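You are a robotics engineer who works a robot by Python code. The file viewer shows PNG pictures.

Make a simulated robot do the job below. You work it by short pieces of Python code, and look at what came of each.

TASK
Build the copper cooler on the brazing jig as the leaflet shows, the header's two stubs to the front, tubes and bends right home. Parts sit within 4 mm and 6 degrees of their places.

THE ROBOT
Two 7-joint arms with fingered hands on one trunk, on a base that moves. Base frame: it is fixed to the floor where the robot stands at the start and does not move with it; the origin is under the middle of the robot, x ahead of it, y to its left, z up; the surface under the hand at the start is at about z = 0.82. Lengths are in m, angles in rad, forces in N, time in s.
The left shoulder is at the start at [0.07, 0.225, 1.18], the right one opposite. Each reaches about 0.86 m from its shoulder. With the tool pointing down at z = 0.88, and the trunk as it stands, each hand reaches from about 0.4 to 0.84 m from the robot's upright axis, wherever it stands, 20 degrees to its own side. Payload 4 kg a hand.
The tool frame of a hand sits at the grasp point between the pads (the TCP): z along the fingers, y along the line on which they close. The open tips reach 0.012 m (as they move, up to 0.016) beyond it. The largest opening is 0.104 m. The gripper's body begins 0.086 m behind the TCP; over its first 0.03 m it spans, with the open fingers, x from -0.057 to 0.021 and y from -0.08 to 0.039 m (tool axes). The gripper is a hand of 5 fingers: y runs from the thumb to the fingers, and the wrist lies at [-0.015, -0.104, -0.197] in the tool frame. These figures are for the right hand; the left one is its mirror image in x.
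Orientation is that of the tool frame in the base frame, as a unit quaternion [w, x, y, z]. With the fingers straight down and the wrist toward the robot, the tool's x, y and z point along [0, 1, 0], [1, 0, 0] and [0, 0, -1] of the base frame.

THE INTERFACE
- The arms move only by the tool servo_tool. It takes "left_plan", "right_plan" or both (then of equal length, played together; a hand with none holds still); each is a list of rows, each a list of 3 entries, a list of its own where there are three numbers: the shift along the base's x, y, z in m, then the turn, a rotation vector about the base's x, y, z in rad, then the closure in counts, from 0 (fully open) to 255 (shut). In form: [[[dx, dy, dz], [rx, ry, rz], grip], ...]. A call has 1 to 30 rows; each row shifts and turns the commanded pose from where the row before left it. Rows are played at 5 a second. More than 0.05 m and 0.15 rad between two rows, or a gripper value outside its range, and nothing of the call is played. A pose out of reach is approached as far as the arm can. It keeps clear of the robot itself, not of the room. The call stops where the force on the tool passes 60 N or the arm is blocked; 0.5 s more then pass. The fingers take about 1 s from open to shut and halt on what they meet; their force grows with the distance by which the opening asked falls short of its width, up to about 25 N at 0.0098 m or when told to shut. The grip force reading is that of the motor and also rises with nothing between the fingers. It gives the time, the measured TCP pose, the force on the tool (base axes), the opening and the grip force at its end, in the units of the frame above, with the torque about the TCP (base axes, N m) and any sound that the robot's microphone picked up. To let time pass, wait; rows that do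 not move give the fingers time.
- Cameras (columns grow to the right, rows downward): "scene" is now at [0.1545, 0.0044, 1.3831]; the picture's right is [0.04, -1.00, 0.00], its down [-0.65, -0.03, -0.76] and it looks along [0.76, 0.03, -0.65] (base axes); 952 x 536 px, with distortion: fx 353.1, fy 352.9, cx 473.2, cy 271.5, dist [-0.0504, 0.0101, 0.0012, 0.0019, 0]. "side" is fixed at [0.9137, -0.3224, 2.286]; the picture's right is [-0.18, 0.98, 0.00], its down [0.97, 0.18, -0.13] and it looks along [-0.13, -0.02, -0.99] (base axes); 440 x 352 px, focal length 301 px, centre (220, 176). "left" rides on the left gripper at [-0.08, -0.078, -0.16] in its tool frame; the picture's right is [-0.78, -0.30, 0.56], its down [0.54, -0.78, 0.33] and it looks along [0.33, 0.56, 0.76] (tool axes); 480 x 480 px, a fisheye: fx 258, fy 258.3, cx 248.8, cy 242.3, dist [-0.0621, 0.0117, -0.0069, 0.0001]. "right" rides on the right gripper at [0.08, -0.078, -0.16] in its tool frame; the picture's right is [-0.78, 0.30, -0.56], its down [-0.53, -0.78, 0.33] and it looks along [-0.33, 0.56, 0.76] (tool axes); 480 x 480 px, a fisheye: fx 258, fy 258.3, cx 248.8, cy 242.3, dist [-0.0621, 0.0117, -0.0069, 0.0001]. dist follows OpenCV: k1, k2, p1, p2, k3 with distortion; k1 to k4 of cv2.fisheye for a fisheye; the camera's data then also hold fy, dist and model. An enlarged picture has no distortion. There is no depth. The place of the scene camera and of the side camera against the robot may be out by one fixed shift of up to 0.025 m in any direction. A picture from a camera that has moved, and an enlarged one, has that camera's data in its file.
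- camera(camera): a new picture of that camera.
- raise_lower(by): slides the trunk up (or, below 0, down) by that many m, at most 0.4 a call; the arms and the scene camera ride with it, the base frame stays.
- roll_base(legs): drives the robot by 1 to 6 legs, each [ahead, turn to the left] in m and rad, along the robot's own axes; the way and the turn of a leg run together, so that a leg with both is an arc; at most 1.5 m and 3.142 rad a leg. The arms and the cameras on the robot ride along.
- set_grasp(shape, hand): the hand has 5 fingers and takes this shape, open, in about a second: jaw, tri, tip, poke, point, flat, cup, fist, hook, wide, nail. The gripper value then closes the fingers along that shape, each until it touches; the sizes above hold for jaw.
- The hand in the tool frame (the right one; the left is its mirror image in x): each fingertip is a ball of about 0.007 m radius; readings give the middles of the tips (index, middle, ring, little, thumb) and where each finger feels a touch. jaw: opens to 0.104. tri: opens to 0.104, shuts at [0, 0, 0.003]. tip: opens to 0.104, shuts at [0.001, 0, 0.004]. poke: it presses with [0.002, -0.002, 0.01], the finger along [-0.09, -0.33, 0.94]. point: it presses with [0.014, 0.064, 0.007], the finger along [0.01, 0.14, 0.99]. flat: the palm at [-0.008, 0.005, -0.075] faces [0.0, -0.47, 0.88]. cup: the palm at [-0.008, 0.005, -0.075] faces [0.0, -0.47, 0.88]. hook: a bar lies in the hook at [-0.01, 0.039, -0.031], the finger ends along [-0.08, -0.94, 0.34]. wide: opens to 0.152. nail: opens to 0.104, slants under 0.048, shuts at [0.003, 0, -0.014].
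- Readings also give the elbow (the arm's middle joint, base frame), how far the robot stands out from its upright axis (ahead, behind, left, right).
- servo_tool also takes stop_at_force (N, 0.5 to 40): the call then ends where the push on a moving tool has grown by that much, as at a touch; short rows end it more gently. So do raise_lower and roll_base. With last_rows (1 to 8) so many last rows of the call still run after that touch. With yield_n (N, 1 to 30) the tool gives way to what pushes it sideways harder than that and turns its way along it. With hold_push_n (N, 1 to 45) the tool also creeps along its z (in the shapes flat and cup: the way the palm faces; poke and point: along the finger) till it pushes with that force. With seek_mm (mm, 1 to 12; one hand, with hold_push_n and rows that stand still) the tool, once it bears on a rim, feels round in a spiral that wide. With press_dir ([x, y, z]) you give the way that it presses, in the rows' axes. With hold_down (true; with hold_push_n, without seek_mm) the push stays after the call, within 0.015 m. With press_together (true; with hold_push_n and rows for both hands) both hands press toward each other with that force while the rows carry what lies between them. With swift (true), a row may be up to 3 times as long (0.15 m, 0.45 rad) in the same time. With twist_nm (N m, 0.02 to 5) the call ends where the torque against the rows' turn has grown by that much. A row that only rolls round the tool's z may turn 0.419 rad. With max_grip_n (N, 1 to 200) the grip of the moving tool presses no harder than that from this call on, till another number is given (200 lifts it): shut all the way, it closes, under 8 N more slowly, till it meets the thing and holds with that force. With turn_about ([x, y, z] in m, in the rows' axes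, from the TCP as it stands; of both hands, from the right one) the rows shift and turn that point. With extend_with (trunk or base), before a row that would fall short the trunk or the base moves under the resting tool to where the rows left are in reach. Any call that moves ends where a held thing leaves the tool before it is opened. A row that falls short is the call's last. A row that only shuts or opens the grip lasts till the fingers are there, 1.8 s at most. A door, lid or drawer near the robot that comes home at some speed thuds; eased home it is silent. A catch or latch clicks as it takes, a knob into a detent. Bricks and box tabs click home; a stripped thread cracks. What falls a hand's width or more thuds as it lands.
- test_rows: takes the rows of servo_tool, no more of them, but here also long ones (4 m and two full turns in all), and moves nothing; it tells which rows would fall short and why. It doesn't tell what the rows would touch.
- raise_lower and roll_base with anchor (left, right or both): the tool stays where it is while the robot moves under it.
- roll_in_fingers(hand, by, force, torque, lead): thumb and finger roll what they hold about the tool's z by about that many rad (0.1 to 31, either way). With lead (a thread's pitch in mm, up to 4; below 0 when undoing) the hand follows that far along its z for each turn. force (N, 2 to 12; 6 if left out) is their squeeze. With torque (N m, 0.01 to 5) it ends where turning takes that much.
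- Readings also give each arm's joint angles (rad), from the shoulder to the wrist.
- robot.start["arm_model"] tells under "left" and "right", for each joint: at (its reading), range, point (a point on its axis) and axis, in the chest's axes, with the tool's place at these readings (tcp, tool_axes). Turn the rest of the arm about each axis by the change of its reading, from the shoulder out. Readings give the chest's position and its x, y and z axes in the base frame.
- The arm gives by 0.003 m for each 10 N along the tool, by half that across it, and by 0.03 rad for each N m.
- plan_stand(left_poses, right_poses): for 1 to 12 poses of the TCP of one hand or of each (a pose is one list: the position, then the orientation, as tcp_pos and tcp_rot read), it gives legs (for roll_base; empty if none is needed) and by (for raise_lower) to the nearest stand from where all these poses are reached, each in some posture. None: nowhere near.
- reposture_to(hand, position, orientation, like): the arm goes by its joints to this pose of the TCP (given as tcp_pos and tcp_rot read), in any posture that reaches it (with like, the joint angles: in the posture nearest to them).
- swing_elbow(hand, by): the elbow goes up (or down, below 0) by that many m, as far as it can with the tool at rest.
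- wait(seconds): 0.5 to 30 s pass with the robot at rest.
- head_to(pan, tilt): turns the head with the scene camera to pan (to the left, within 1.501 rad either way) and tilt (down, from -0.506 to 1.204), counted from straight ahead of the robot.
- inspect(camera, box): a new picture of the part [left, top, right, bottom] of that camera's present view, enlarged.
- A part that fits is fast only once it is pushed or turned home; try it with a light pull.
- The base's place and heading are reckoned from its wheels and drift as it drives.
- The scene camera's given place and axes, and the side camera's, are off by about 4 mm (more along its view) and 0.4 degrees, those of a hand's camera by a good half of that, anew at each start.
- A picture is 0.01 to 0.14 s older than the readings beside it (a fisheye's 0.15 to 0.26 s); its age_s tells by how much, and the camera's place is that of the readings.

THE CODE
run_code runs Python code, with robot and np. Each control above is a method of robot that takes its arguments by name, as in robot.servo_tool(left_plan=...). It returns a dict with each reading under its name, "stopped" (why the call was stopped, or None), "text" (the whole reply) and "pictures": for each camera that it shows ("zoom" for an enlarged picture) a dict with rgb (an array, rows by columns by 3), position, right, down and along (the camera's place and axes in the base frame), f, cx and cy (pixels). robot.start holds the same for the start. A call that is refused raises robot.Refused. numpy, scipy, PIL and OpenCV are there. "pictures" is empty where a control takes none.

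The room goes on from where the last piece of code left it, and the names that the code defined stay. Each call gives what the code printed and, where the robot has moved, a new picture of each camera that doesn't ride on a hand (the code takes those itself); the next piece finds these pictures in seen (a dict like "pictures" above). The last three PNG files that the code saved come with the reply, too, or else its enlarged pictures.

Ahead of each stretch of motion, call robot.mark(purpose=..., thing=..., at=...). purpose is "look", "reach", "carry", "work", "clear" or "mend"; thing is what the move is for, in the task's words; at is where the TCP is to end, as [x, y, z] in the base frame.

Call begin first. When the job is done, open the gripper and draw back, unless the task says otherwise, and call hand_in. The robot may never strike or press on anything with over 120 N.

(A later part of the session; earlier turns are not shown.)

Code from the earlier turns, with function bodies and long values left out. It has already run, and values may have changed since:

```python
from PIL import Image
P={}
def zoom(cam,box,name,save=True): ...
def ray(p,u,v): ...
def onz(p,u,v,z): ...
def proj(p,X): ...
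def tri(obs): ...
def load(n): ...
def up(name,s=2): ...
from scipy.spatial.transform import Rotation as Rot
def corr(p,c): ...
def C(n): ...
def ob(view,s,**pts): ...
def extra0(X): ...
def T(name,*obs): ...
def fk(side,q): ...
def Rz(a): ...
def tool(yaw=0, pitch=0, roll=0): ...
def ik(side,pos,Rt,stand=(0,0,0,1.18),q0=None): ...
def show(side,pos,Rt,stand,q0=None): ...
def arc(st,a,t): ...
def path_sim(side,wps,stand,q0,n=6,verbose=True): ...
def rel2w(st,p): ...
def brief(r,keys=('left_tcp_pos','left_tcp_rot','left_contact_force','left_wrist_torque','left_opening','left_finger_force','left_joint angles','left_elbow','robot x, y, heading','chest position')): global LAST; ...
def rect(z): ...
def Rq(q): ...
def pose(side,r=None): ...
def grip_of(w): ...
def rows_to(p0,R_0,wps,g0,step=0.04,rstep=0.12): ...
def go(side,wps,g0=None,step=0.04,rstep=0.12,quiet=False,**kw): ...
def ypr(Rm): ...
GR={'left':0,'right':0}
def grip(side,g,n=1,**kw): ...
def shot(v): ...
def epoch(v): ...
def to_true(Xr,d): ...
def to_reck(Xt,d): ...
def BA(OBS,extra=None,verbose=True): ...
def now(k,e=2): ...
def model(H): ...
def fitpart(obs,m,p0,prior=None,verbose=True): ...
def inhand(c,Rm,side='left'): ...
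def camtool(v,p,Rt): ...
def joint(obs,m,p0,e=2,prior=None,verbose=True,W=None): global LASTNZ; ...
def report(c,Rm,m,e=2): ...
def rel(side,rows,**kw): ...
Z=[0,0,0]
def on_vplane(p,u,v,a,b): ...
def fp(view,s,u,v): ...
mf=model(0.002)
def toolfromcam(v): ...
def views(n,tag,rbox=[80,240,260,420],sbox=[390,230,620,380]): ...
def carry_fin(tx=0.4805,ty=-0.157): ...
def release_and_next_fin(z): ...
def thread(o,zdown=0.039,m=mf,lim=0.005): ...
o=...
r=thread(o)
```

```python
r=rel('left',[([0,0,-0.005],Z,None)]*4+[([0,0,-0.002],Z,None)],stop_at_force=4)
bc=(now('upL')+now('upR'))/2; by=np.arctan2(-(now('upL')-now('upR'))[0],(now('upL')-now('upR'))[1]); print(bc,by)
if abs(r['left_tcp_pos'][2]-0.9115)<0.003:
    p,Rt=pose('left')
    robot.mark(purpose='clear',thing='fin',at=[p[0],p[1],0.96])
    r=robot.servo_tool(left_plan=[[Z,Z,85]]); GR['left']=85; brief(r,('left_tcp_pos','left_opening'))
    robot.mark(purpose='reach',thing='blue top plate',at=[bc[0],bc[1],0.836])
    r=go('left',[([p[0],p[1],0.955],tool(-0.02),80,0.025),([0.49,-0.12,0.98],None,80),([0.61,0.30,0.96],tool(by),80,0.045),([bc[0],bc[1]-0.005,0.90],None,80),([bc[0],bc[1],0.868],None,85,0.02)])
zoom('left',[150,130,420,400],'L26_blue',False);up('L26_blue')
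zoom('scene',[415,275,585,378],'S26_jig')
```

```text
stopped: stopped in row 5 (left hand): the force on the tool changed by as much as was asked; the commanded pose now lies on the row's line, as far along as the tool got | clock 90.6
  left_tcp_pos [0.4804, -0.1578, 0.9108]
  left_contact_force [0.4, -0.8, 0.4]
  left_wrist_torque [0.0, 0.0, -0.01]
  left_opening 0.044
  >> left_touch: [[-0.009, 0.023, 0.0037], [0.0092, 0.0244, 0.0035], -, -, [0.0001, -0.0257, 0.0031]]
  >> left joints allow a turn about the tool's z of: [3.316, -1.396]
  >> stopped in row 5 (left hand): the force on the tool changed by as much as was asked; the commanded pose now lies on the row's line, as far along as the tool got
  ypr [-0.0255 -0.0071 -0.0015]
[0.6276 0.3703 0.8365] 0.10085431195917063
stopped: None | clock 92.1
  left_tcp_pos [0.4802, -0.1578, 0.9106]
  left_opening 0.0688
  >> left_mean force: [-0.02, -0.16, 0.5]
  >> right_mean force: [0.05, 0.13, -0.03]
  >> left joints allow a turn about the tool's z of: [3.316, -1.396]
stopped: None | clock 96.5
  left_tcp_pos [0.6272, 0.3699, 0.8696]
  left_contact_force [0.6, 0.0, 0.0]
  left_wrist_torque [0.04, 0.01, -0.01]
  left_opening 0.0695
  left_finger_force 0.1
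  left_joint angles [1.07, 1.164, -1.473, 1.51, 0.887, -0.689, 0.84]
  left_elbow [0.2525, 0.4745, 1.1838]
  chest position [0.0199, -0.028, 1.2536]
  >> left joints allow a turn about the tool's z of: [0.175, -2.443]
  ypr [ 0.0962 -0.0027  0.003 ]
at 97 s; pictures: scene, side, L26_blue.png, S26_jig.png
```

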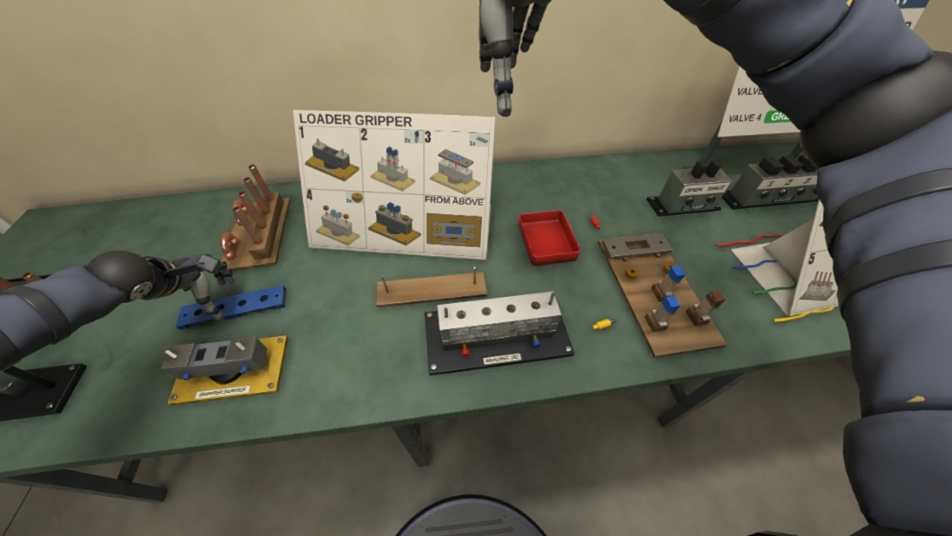

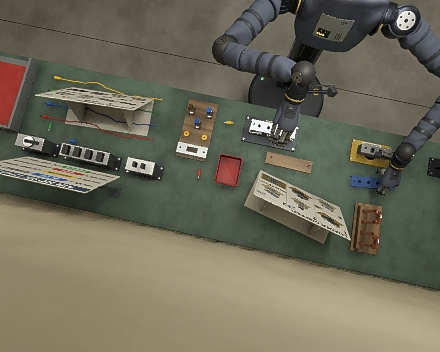

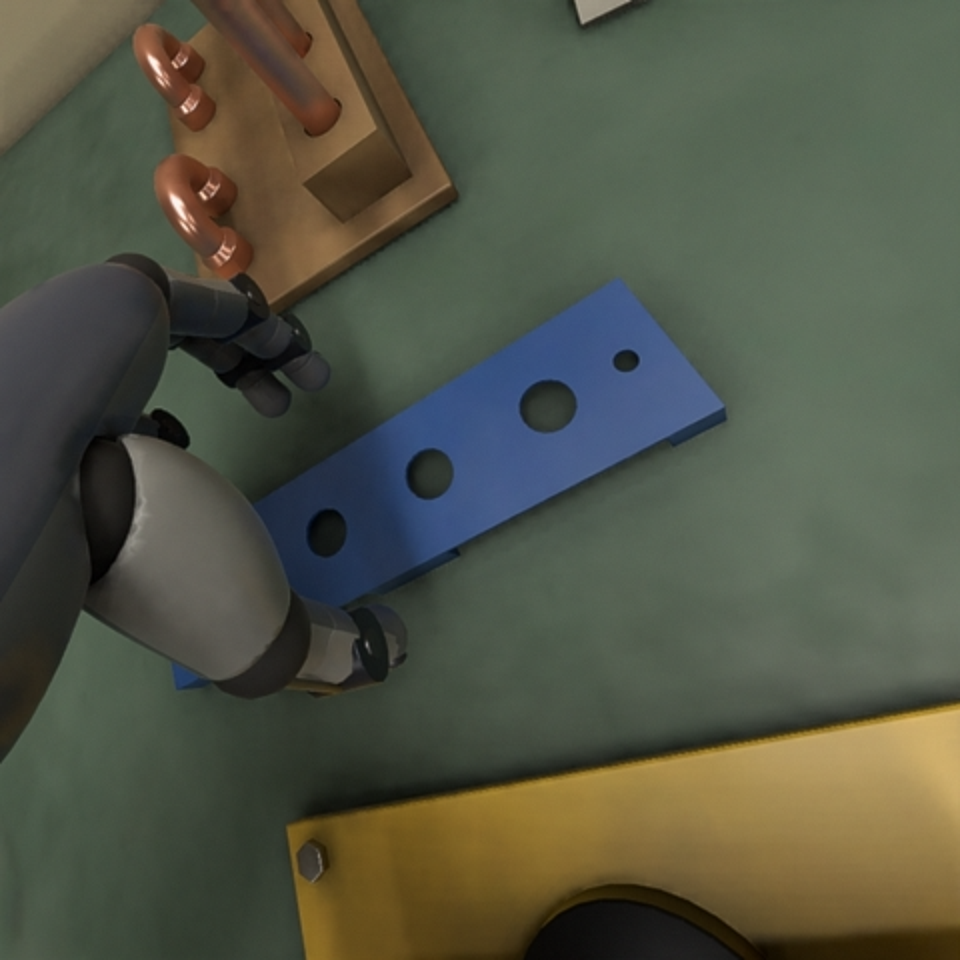

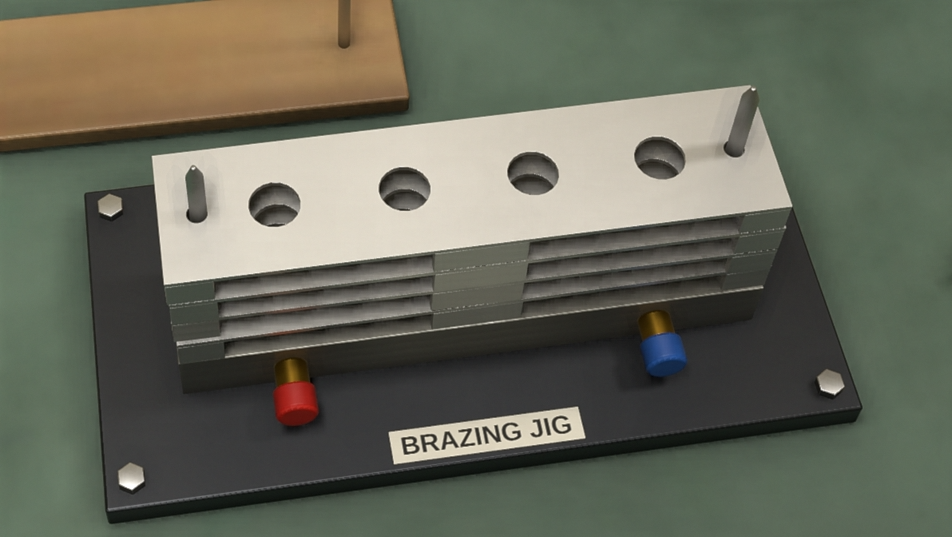

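```python
o={'L26_blue':(2,dict(pR=(625.5,360.5),h4=(548,406),h3=(430,473.5),h2=(327,532.5),BR=(618.5,278),FR=(725.5,407),FL=(177,689)))}
c,Rm=fitpart(o,mf,bc,prior=lambda x:x[3:5]/0.002)
pc,Rc=toolfromcam('L26_blue'); p,Rt=pose('left'); print(pc,ypr(Rc),p)
d=c-(pc+p)/2; print(d)
dyaw=Rot.from_matrix(Rm).as_rotvec()[2]-ypr(Rc)[0]; print(dyaw)
```

```text
centre [0.6259 0.3705 0.836 ] rotvec [-0.     -0.      0.1027] rms 0.25 max 0.48
[0.6252 0.3696 0.87  ] [ 0.0969 -0.0044  0.0045] [0.6272 0.3699 0.8696]
[-0.0004  0.0008 -0.0338]
0.005789720669126253
at 97 s; pictures: none, as the robot has not moved
```

```python
r=rel('left',[([0.0005,0.0009,-0.016],[-0.003,-0.003,0.005],90),([0,0,-0.012],Z,95),([0,0,-0.0065],Z,98)])
if abs(r['left_contact_force'][2])<3: r=grip('left',255)
zoom('left',[150,130,420,400],'L27_blue',False);up('L27_blue')
zoom('scene',[165,270,295,340],'S27_blue')
```

```text
stopped: None | clock 97.6
  left_tcp_pos [0.6271, 0.3705, 0.8341]
  left_contact_force [0.1, 0.9, 0.1]
  left_wrist_torque [-0.04, 0.02, 0.0]
  left_opening 0.0635
  >> left joints allow a turn about the tool's z of: [0.175, -2.269]
  ypr [0.1047 0.0058 0.0025]
stopped: None | clock 99.1
  left_tcp_pos [0.6271, 0.3708, 0.8338]
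  left_contact_force [-0.3, 0.2, -0.3]
  left_wrist_torque [-0.01, 0.04, 0.01]
  left_opening 0.0444
  left_finger_force 14.6
  left_fingertips [[-0.0083, 0.0296, 0.0039], [0.009, 0.0293, 0.0045], [0.0249, -0.0066, -0.0597], [0.0356, -0.0072, -0.0666], [0.0001, -0.0301, 0.0028]]
  >> left_mean force: [-0.06, -0.1, 0.07]
  >> left_touch: [[-0.0087, 0.0241, 0.0037], [0.0094, 0.0236, 0.004], -, -, [0.0, -0.0252, 0.0033]]
  >> right_mean force: [-0.03, 0.19, -0.15]
  >> left joints allow a turn about the tool's z of: [0.175, -2.269]
  ypr [0.1047 0.0043 0.0012]
at 99 s; pictures: scene, side, L27_blue.png, S27_blue.png
```

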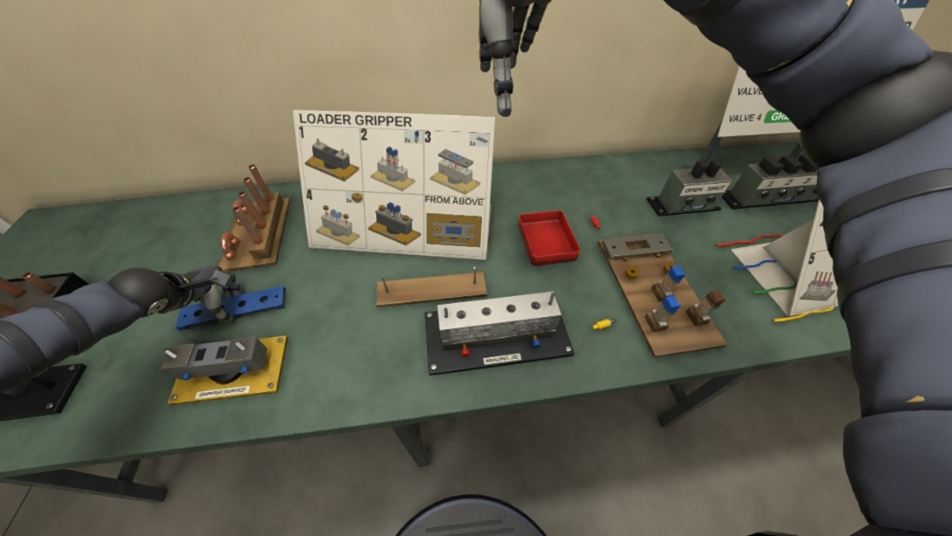

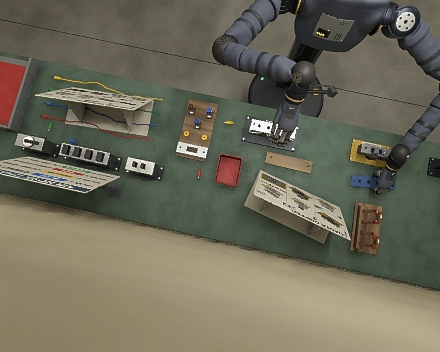

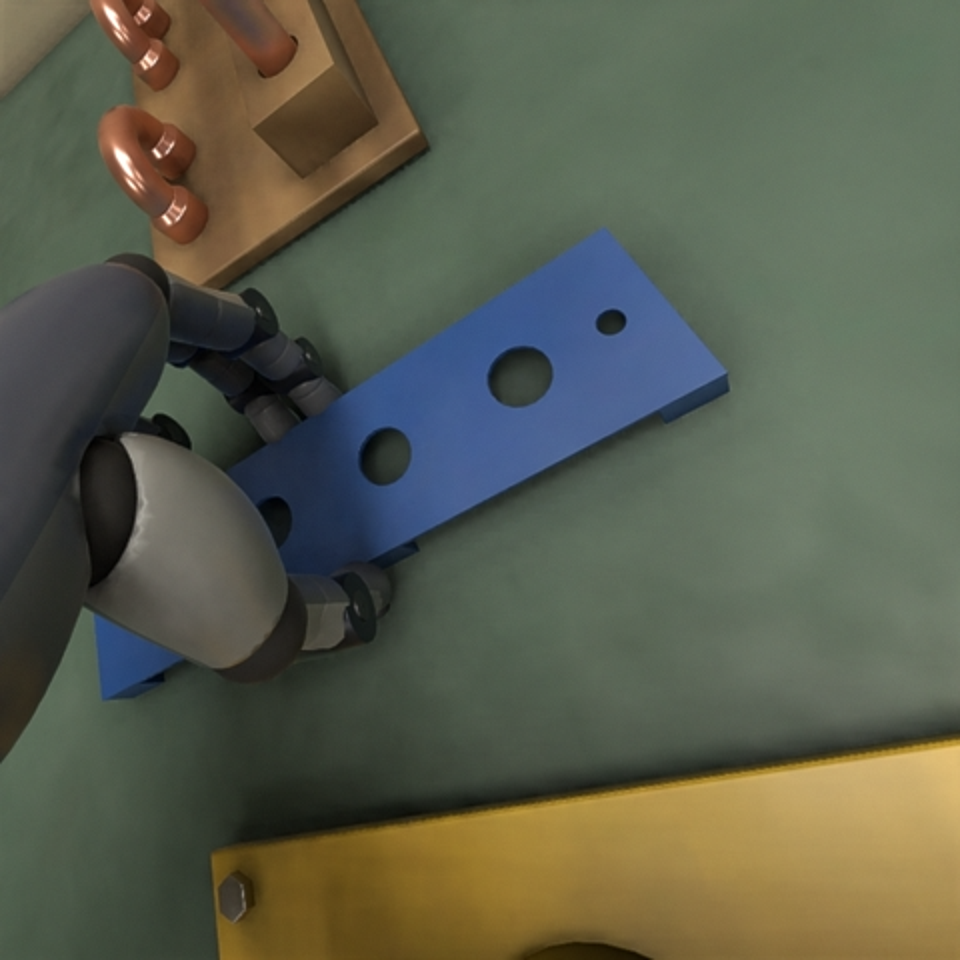

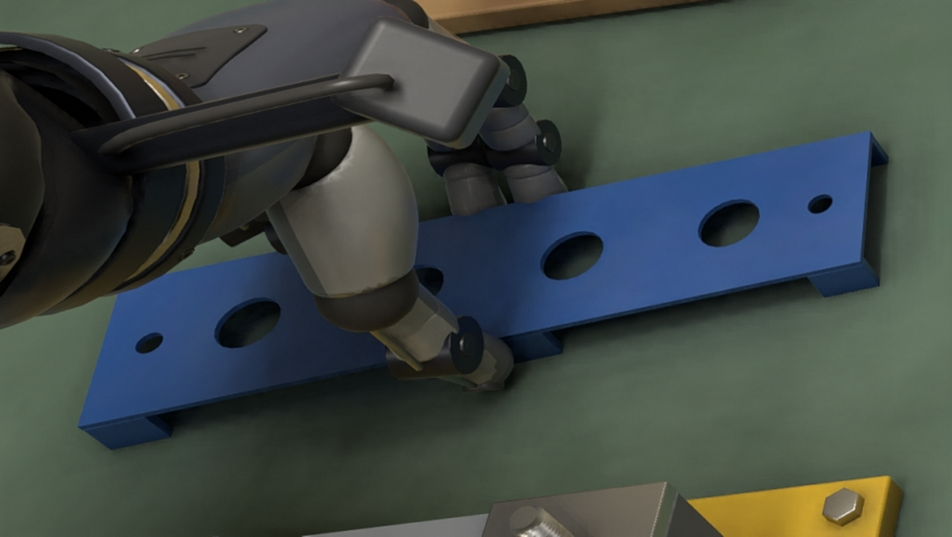

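```python
zoom('scene',[190,150,320,280],'S27_rack',False)
zoom('left',[150,40,300,240],'L27_rack',False)
p,Rt=pose('left')
robot.mark(purpose='carry',thing='blue top plate',at=[0.48,-0.158,0.925])
r=go('left',[(p+[0,0,0.012],None,255,0.006),([p[0],p[1]-0.005,0.89],None,255,0.025),([0.60,0.29,0.97],tool(0.08),255),([0.495,-0.09,0.985],tool(-0.02,-0.005),255,0.045),([0.480,-0.1572,0.967],tool(-0.027,-0.008),255,0.025)])
views(28,'blue',sbox=[370,230,620,380])
```

```text
stopped: None | clock 103.5
  left_tcp_pos [0.4798, -0.1563, 0.9676]
  left_contact_force [0.9, 0.3, -1.6]
  left_wrist_torque [-0.02, 0.0, 0.02]
  left_opening 0.0439
  left_finger_force 14.0
  left_joint angles [1.258, 0.056, -1.536, 1.763, 0.63, -1.724, 1.653]
  left_elbow [0.4158, 0.167, 1.1506]
  chest position [0.0194, -0.0274, 1.2497]
  >> left_touch: [[-0.0092, 0.0237, 0.0036], [0.009, 0.0239, 0.0045], -, -, [0.0001, -0.0266, 0.003]]
  >> left joints allow a turn about the tool's z of: [3.491, -1.571]
  ypr [-0.0283 -0.0085 -0.0001]
at 104 s; pictures: scene, side, L28_blue.png, R28_blue.png, S28_blue.png
```

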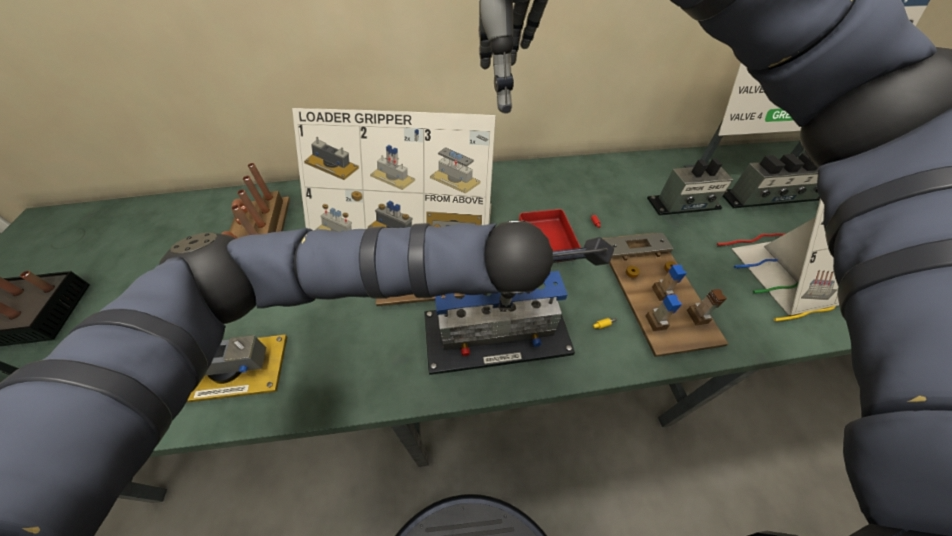

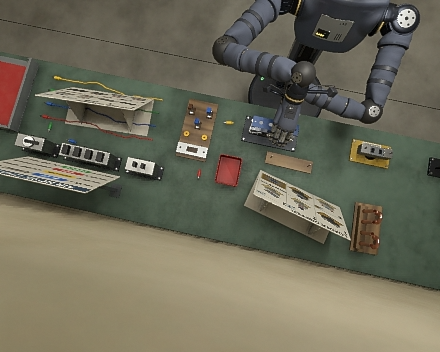

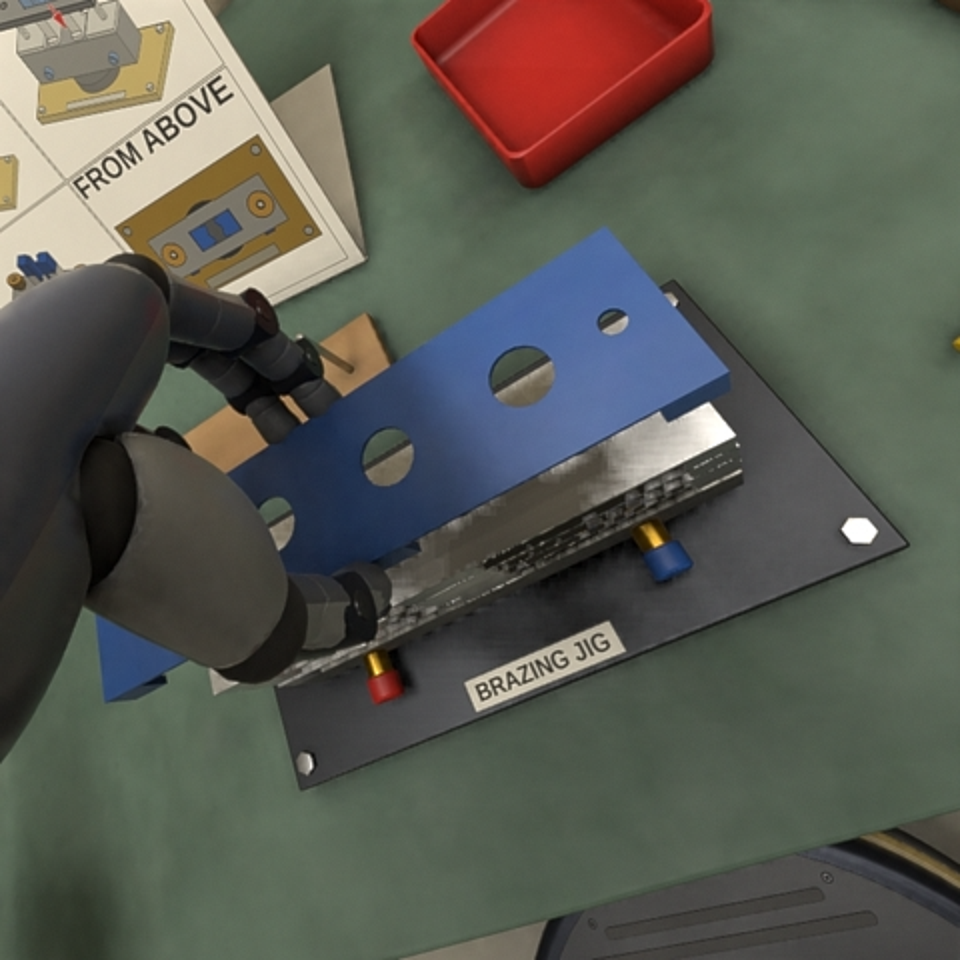

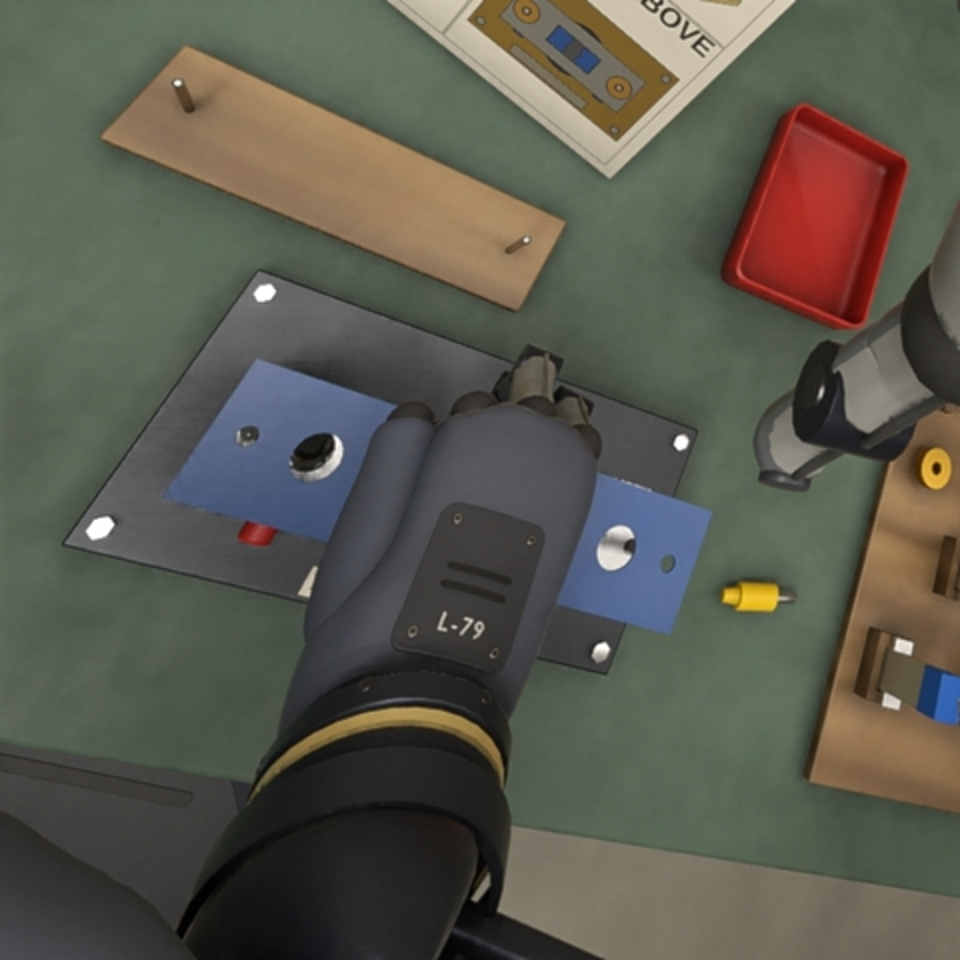

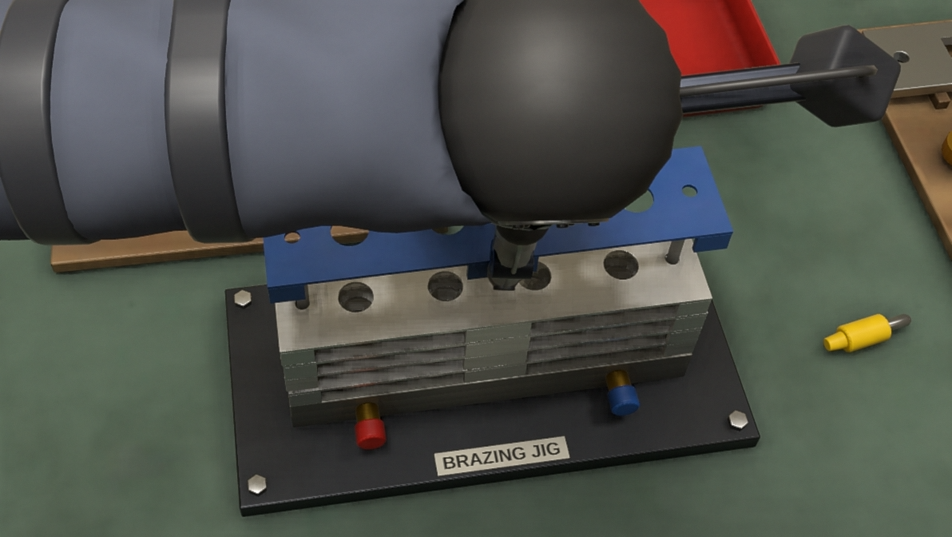

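```python
views(29,'blue',sbox=[370,230,620,380])
print([P[k]['age_s'] for k in ('L28_blue','R28_blue','S28_blue','L29_blue','R29_blue','S29_blue')])
```

```text
[0.245, 0.227, 0.022, 0.245, 0.227, 0.022]
at 104 s; pictures: L29_blue.png, R29_blue.png, S29_blue.png
```

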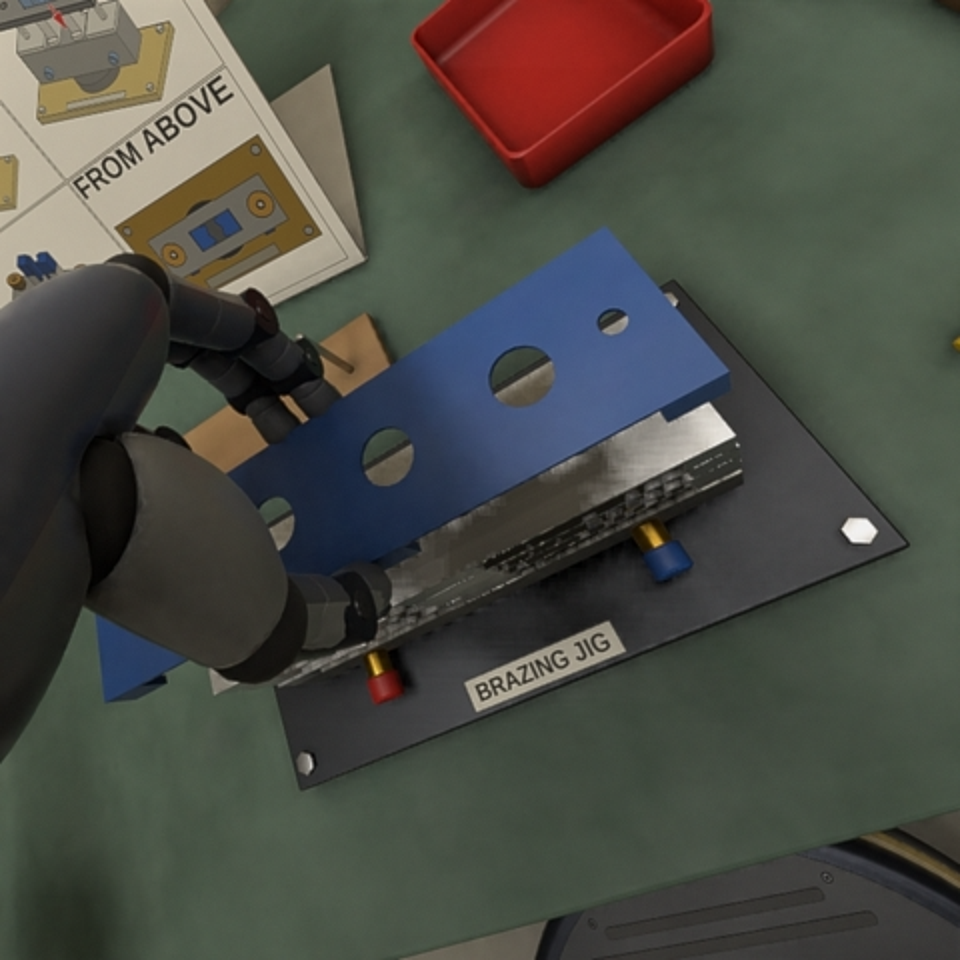

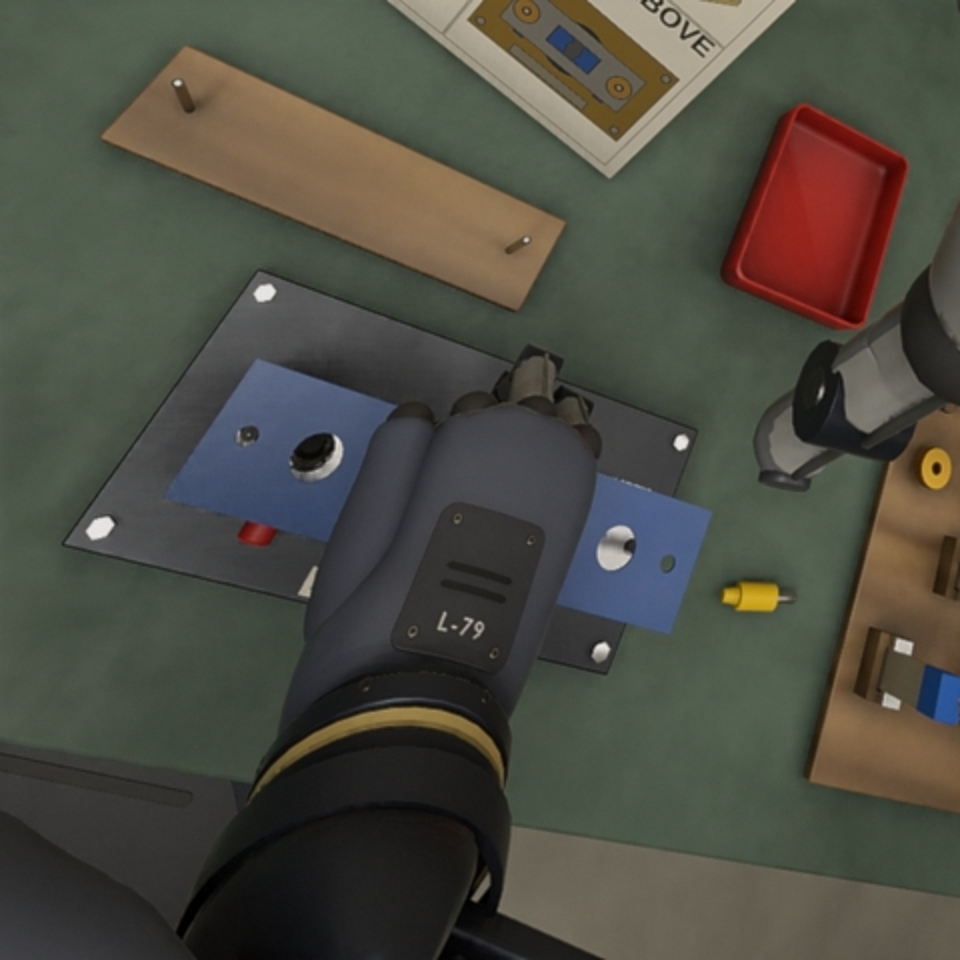

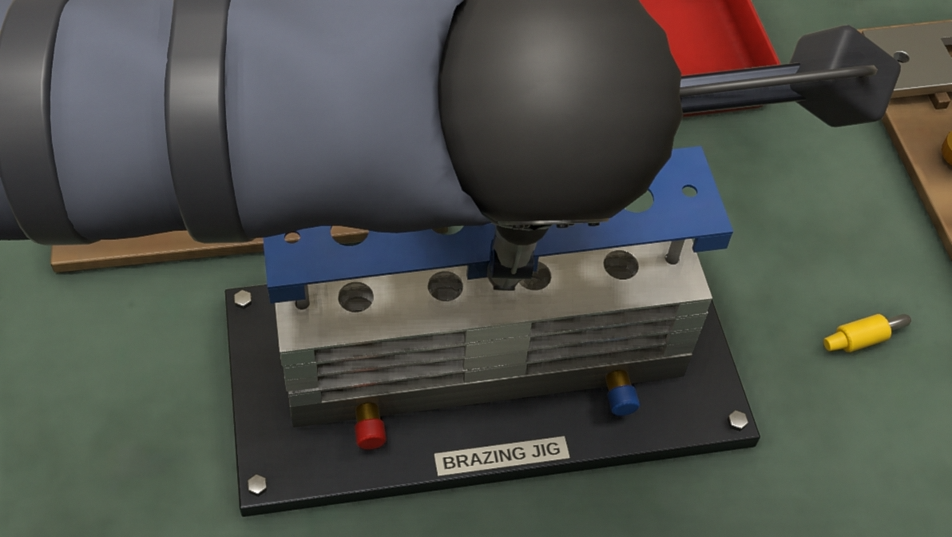

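```python
r=robot.wait(seconds=0.5); brief(r,('left_tcp_pos',))
views(30,'blue',sbox=[370,230,620,380])
```

```text
stopped: None | clock 104.0
  left_tcp_pos [0.4797, -0.1567, 0.9675]
  >> left_mean force: [0.47, -0.09, -2.27]
  >> left_touch: [[-0.0087, 0.0242, 0.0036], [0.0088, 0.0238, 0.004], -, -, [-0.0001, -0.0255, 0.003]]
  >> right_mean force: [-0.17, -0.14, 0.24]
at 104 s; pictures: scene, side, L30_blue.png, R30_blue.png, S30_blue.png
```

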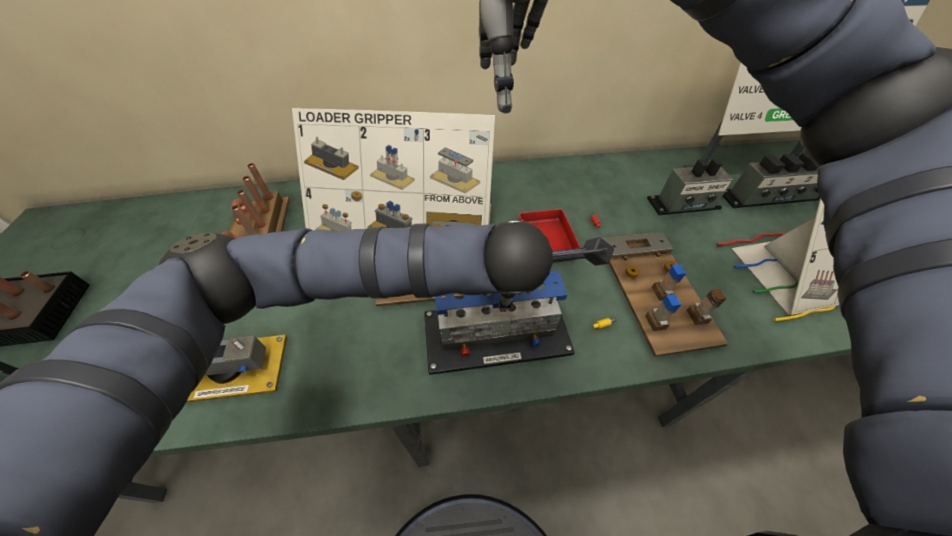

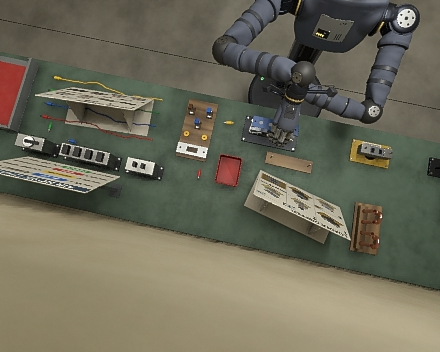

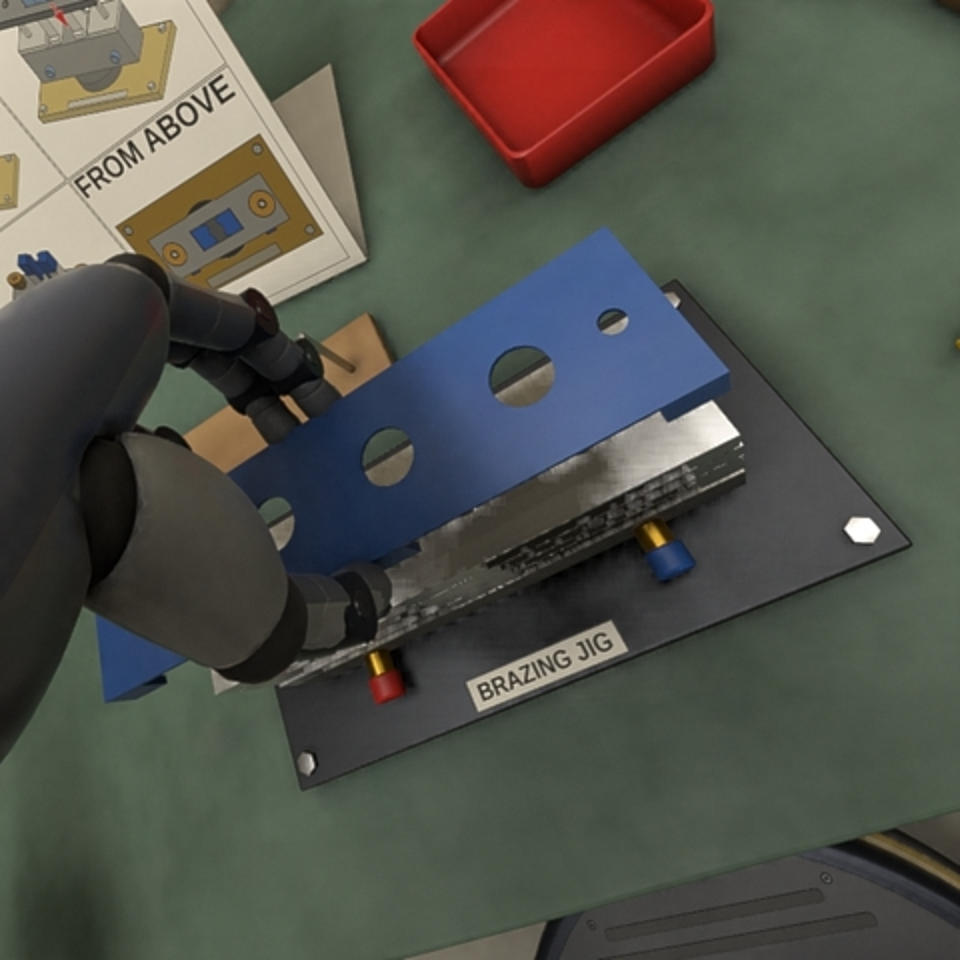

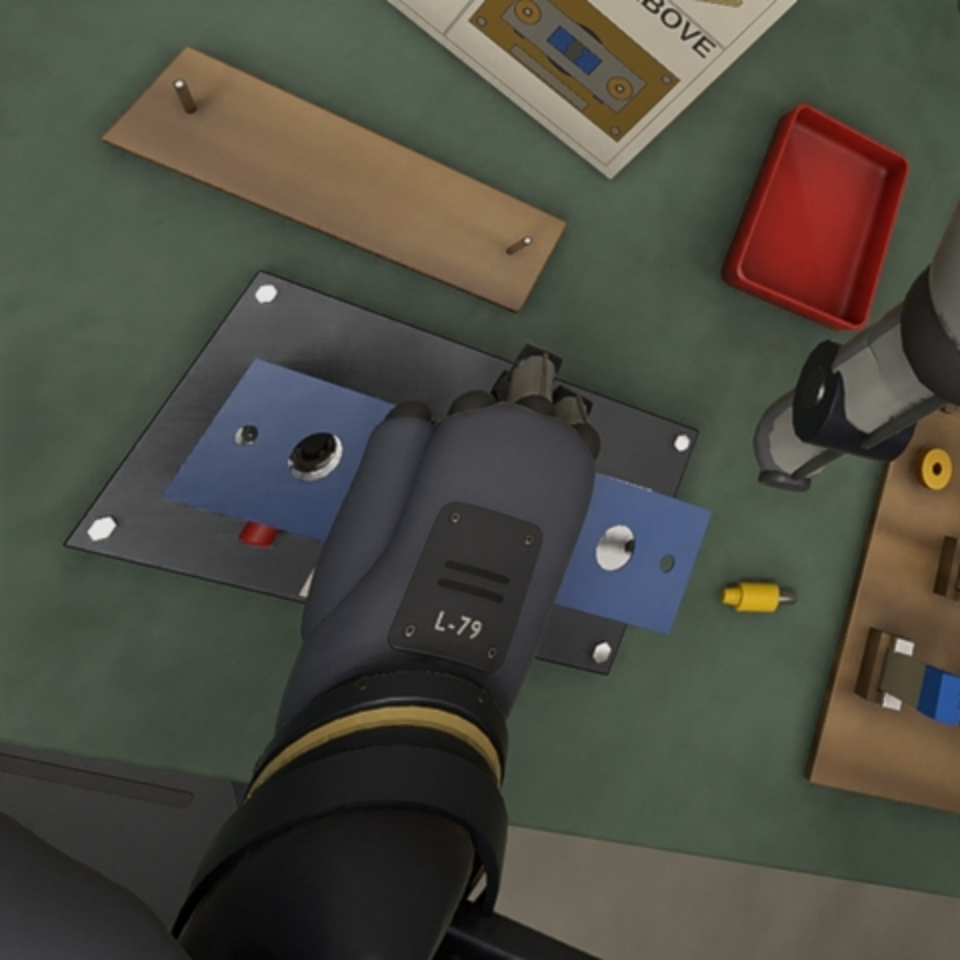

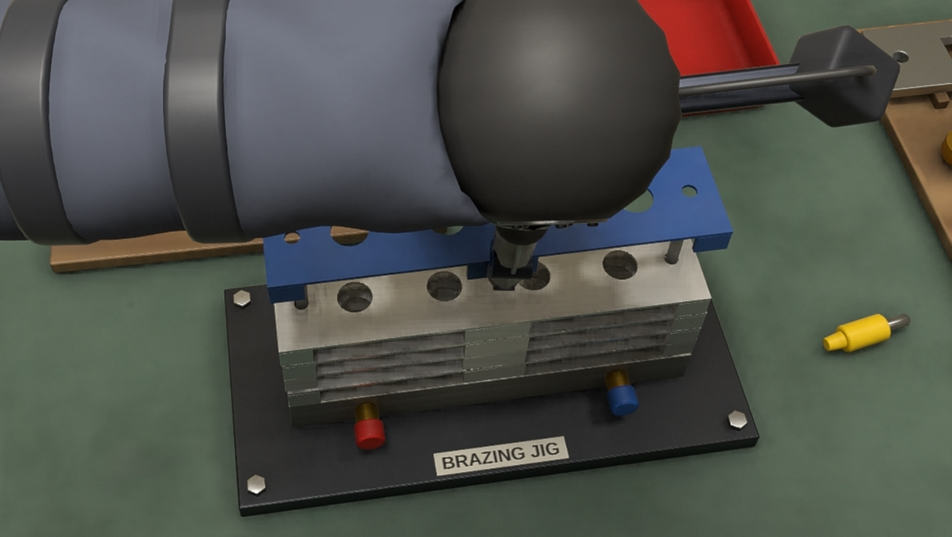

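```python
o={'L30_blue':(2,dict(pR=(612.5,322),h4=(521.5,376),h3=(387,456.5),BR=(604.5,227.5),FR=(729,373),FL=(105.5,702)),dict(bFR=(861.5,529.5),bFL=(307,763))),
   'R30_blue':(2,dict(pL=(246,435.5),pR=(667,563.5),h1=(315,456),h4=(615.5,547.5),BL=(255,358),FL=(164,496),BR=(711.5,511),FR=(669,634)),dict(bBL=(266,293.5),bFL=(102,528.5),bBR=(682,442.5),bFR=(602,651))),
   'S30_blue':(1,dict(pR=(689.5,190.5),FL=(269,288),FR=(732,232),BR=(700.5,147)),dict(bBL=(242,297.5),bFL=(256.5,483.5),bFR=(737.5,419)))}
for sub in (['R30_blue'],['L30_blue'],['L30_blue','R30_blue'],['S30_blue','R30_blue'],list(o)):
    c,Rm=joint({k:o[k] for k in sub},mf,[0.48,-0.157,0.97]); report(c,Rm,mf)
```

```text
centre [ 0.4798 -0.1556  0.9674] rotvec [-0.0254  0.0044 -0.0284] {'R30_blue': '0.26 BL 0.6'}
 pin L hole-pin mm [0.76 1.04] gap to tip 21.2
 pin R hole-pin mm [0.13 1.06] gap to tip 19.0
centre [ 0.48   -0.1559  0.9693] rotvec [ 0.0067 -0.0264 -0.0269] {'L30_blue': '0.20 BR 0.4'}
 pin L hole-pin mm [0.91 0.83] gap to tip 26.1
 pin R hole-pin mm [0.55 0.79] gap to tip 17.9
centre [ 0.4799 -0.1557  0.9694] rotvec [-0.0007 -0.0075 -0.0293] {'L30_blue': '0.24 BR 0.6', 'R30_blue': '0.31 FL 1.0'}
 pin L hole-pin mm [1.   0.98] gap to tip 25.5
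 pin R hole-pin mm [0.19 0.94] gap to tip 18.7
centre [ 0.4802 -0.1555  0.9682] rotvec [-0.0061 -0.0036 -0.028 ] {'S30_blue': '0.40 pR 0.8', 'R30_blue': '0.32 FL 0.9'}
 pin L hole-pin mm [1.11 1.15] gap to tip 23.8
 pin R hole-pin mm [0.53 1.11] gap to tip 18.0
centre [ 0.48   -0.1556  0.9686] rotvec [-0.0023 -0.0067 -0.0277] {'L30_blue': '0.30 bFL 0.7', 'R30_blue': '0.33 FL 1.0', 'S30_blue': '0.43 pR 0.9'}
 pin L hole-pin mm [0.94 1.11] gap to tip 24.6
 pin R hole-pin mm [0.42 1.07] gap to tip 18.1
at 104 s; pictures: none, as the robot has not moved
```

```python
r=thread(o,zdown=0.044)
zoom('left',[150,130,420,400],'L31_blue',False);up('L31_blue')
zoom('right',[80,240,260,420],'R31_blue',False);up('R31_blue')
```

```text
centre [ 0.48   -0.1556  0.9686] rotvec [-0.0023 -0.0067 -0.0277] {'L30_blue': '0.30 bFL 0.7', 'R30_blue': '0.33 FL 1.0', 'S30_blue': '0.43 pR 0.9'}
 pin L hole-pin mm [0.94 1.11] gap to tip 24.6
 pin R hole-pin mm [0.42 1.07] gap to tip 18.1
corr [-0.0007 -0.0011] 0.0028501237504172214 [0.0023 0.0067]
stopped: stopped in row 9 (left hand): the force on the tool changed by as much as was asked; the commanded pose now lies on the row's line, as far along as the tool got | clock 106.6
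  left_tcp_pos [0.4803, -0.1576, 0.9256]
  left_contact_force [0.5, 0.9, -1.7]
  left_wrist_torque [-0.01, -0.02, 0.02]
  left_opening 0.0439
  >> left_touch: [[-0.0087, 0.0241, 0.0042], [0.0089, 0.024, 0.0031], -, -, [-0.0004, -0.0258, 0.0026]]
  >> left joints allow a turn about the tool's z of: [3.316, -1.396]
  >> stopped in row 9 (left hand): the force on the tool changed by as much as was asked; the commanded pose now lies on the row's line, as far along as the tool got
  ypr [-0.0198 -0.0085 -0.0001]
at 107 s; pictures: scene, side, L31_blue.png, R31_blue.png
```

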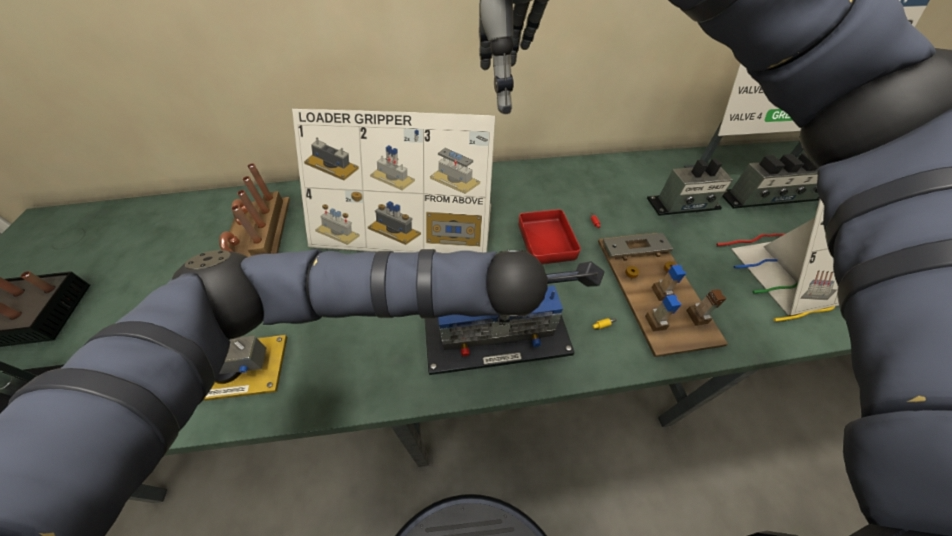

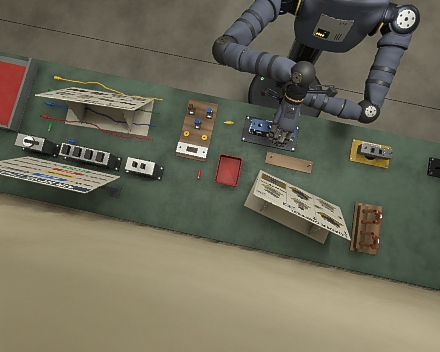

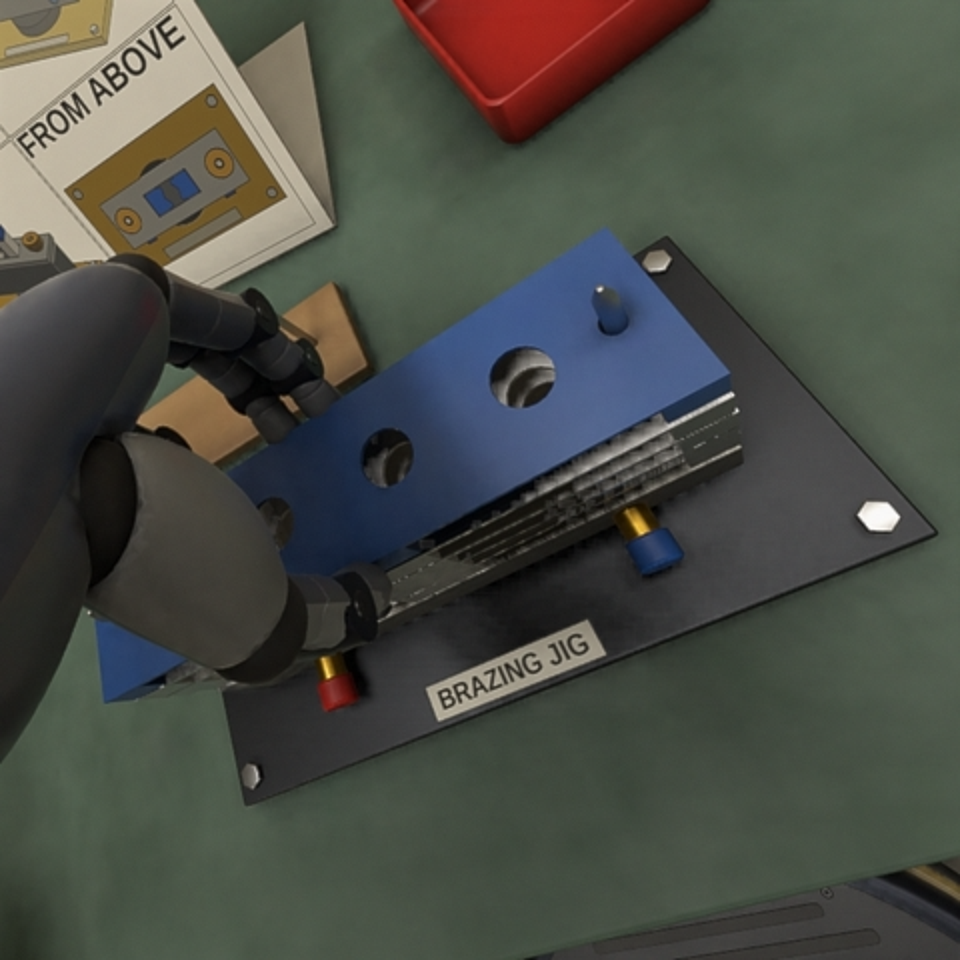

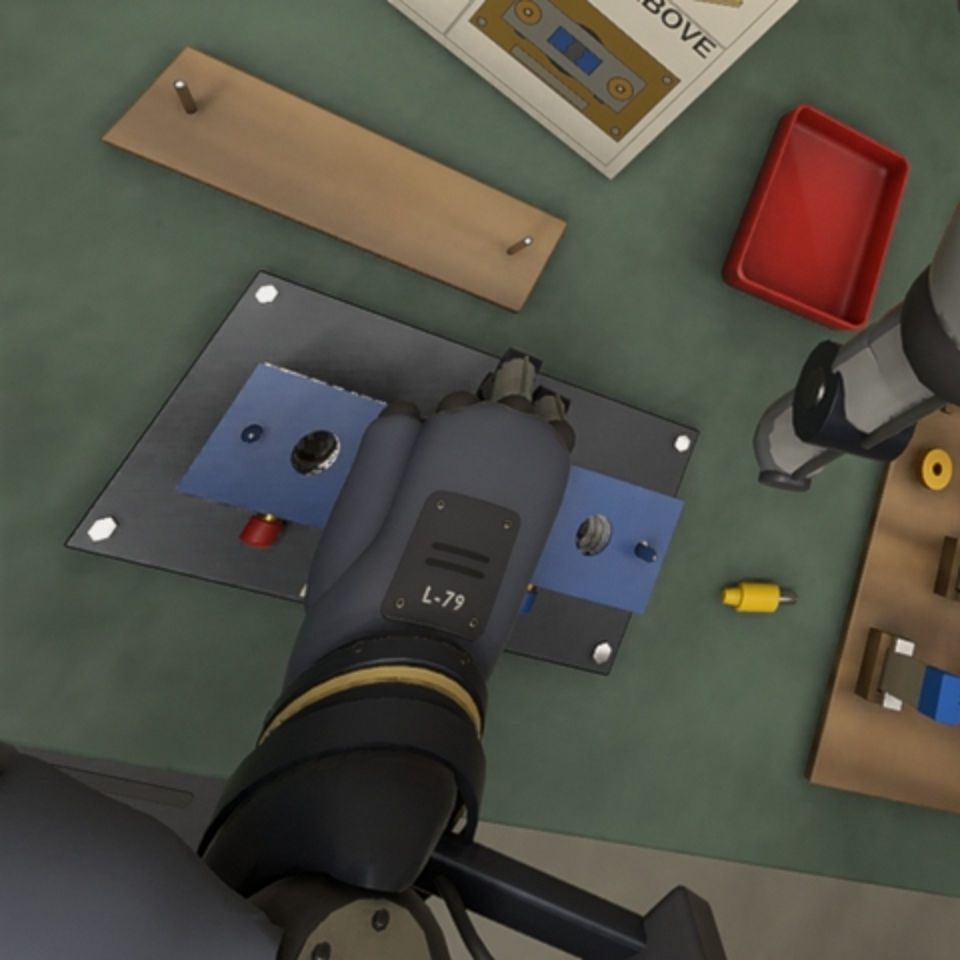

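```python
p=zoom('scene',[380,410,450,475],'S31_leg')
Image.fromarray(P['S27_rack']['rgb']).save('a.png'); up('L27_rack')
for k in ('t1','t2','t3','t4'): print(k,now(k))
```

```text
t1 [0.7741 0.3312 0.9646]
t2 [0.8233 0.332  0.9647]
t3 [0.8731 0.3328 0.9646]
t4 [0.9228 0.3336 0.9645]
at 107 s; pictures: S31_leg.png, a.png, L27_rack.png
```

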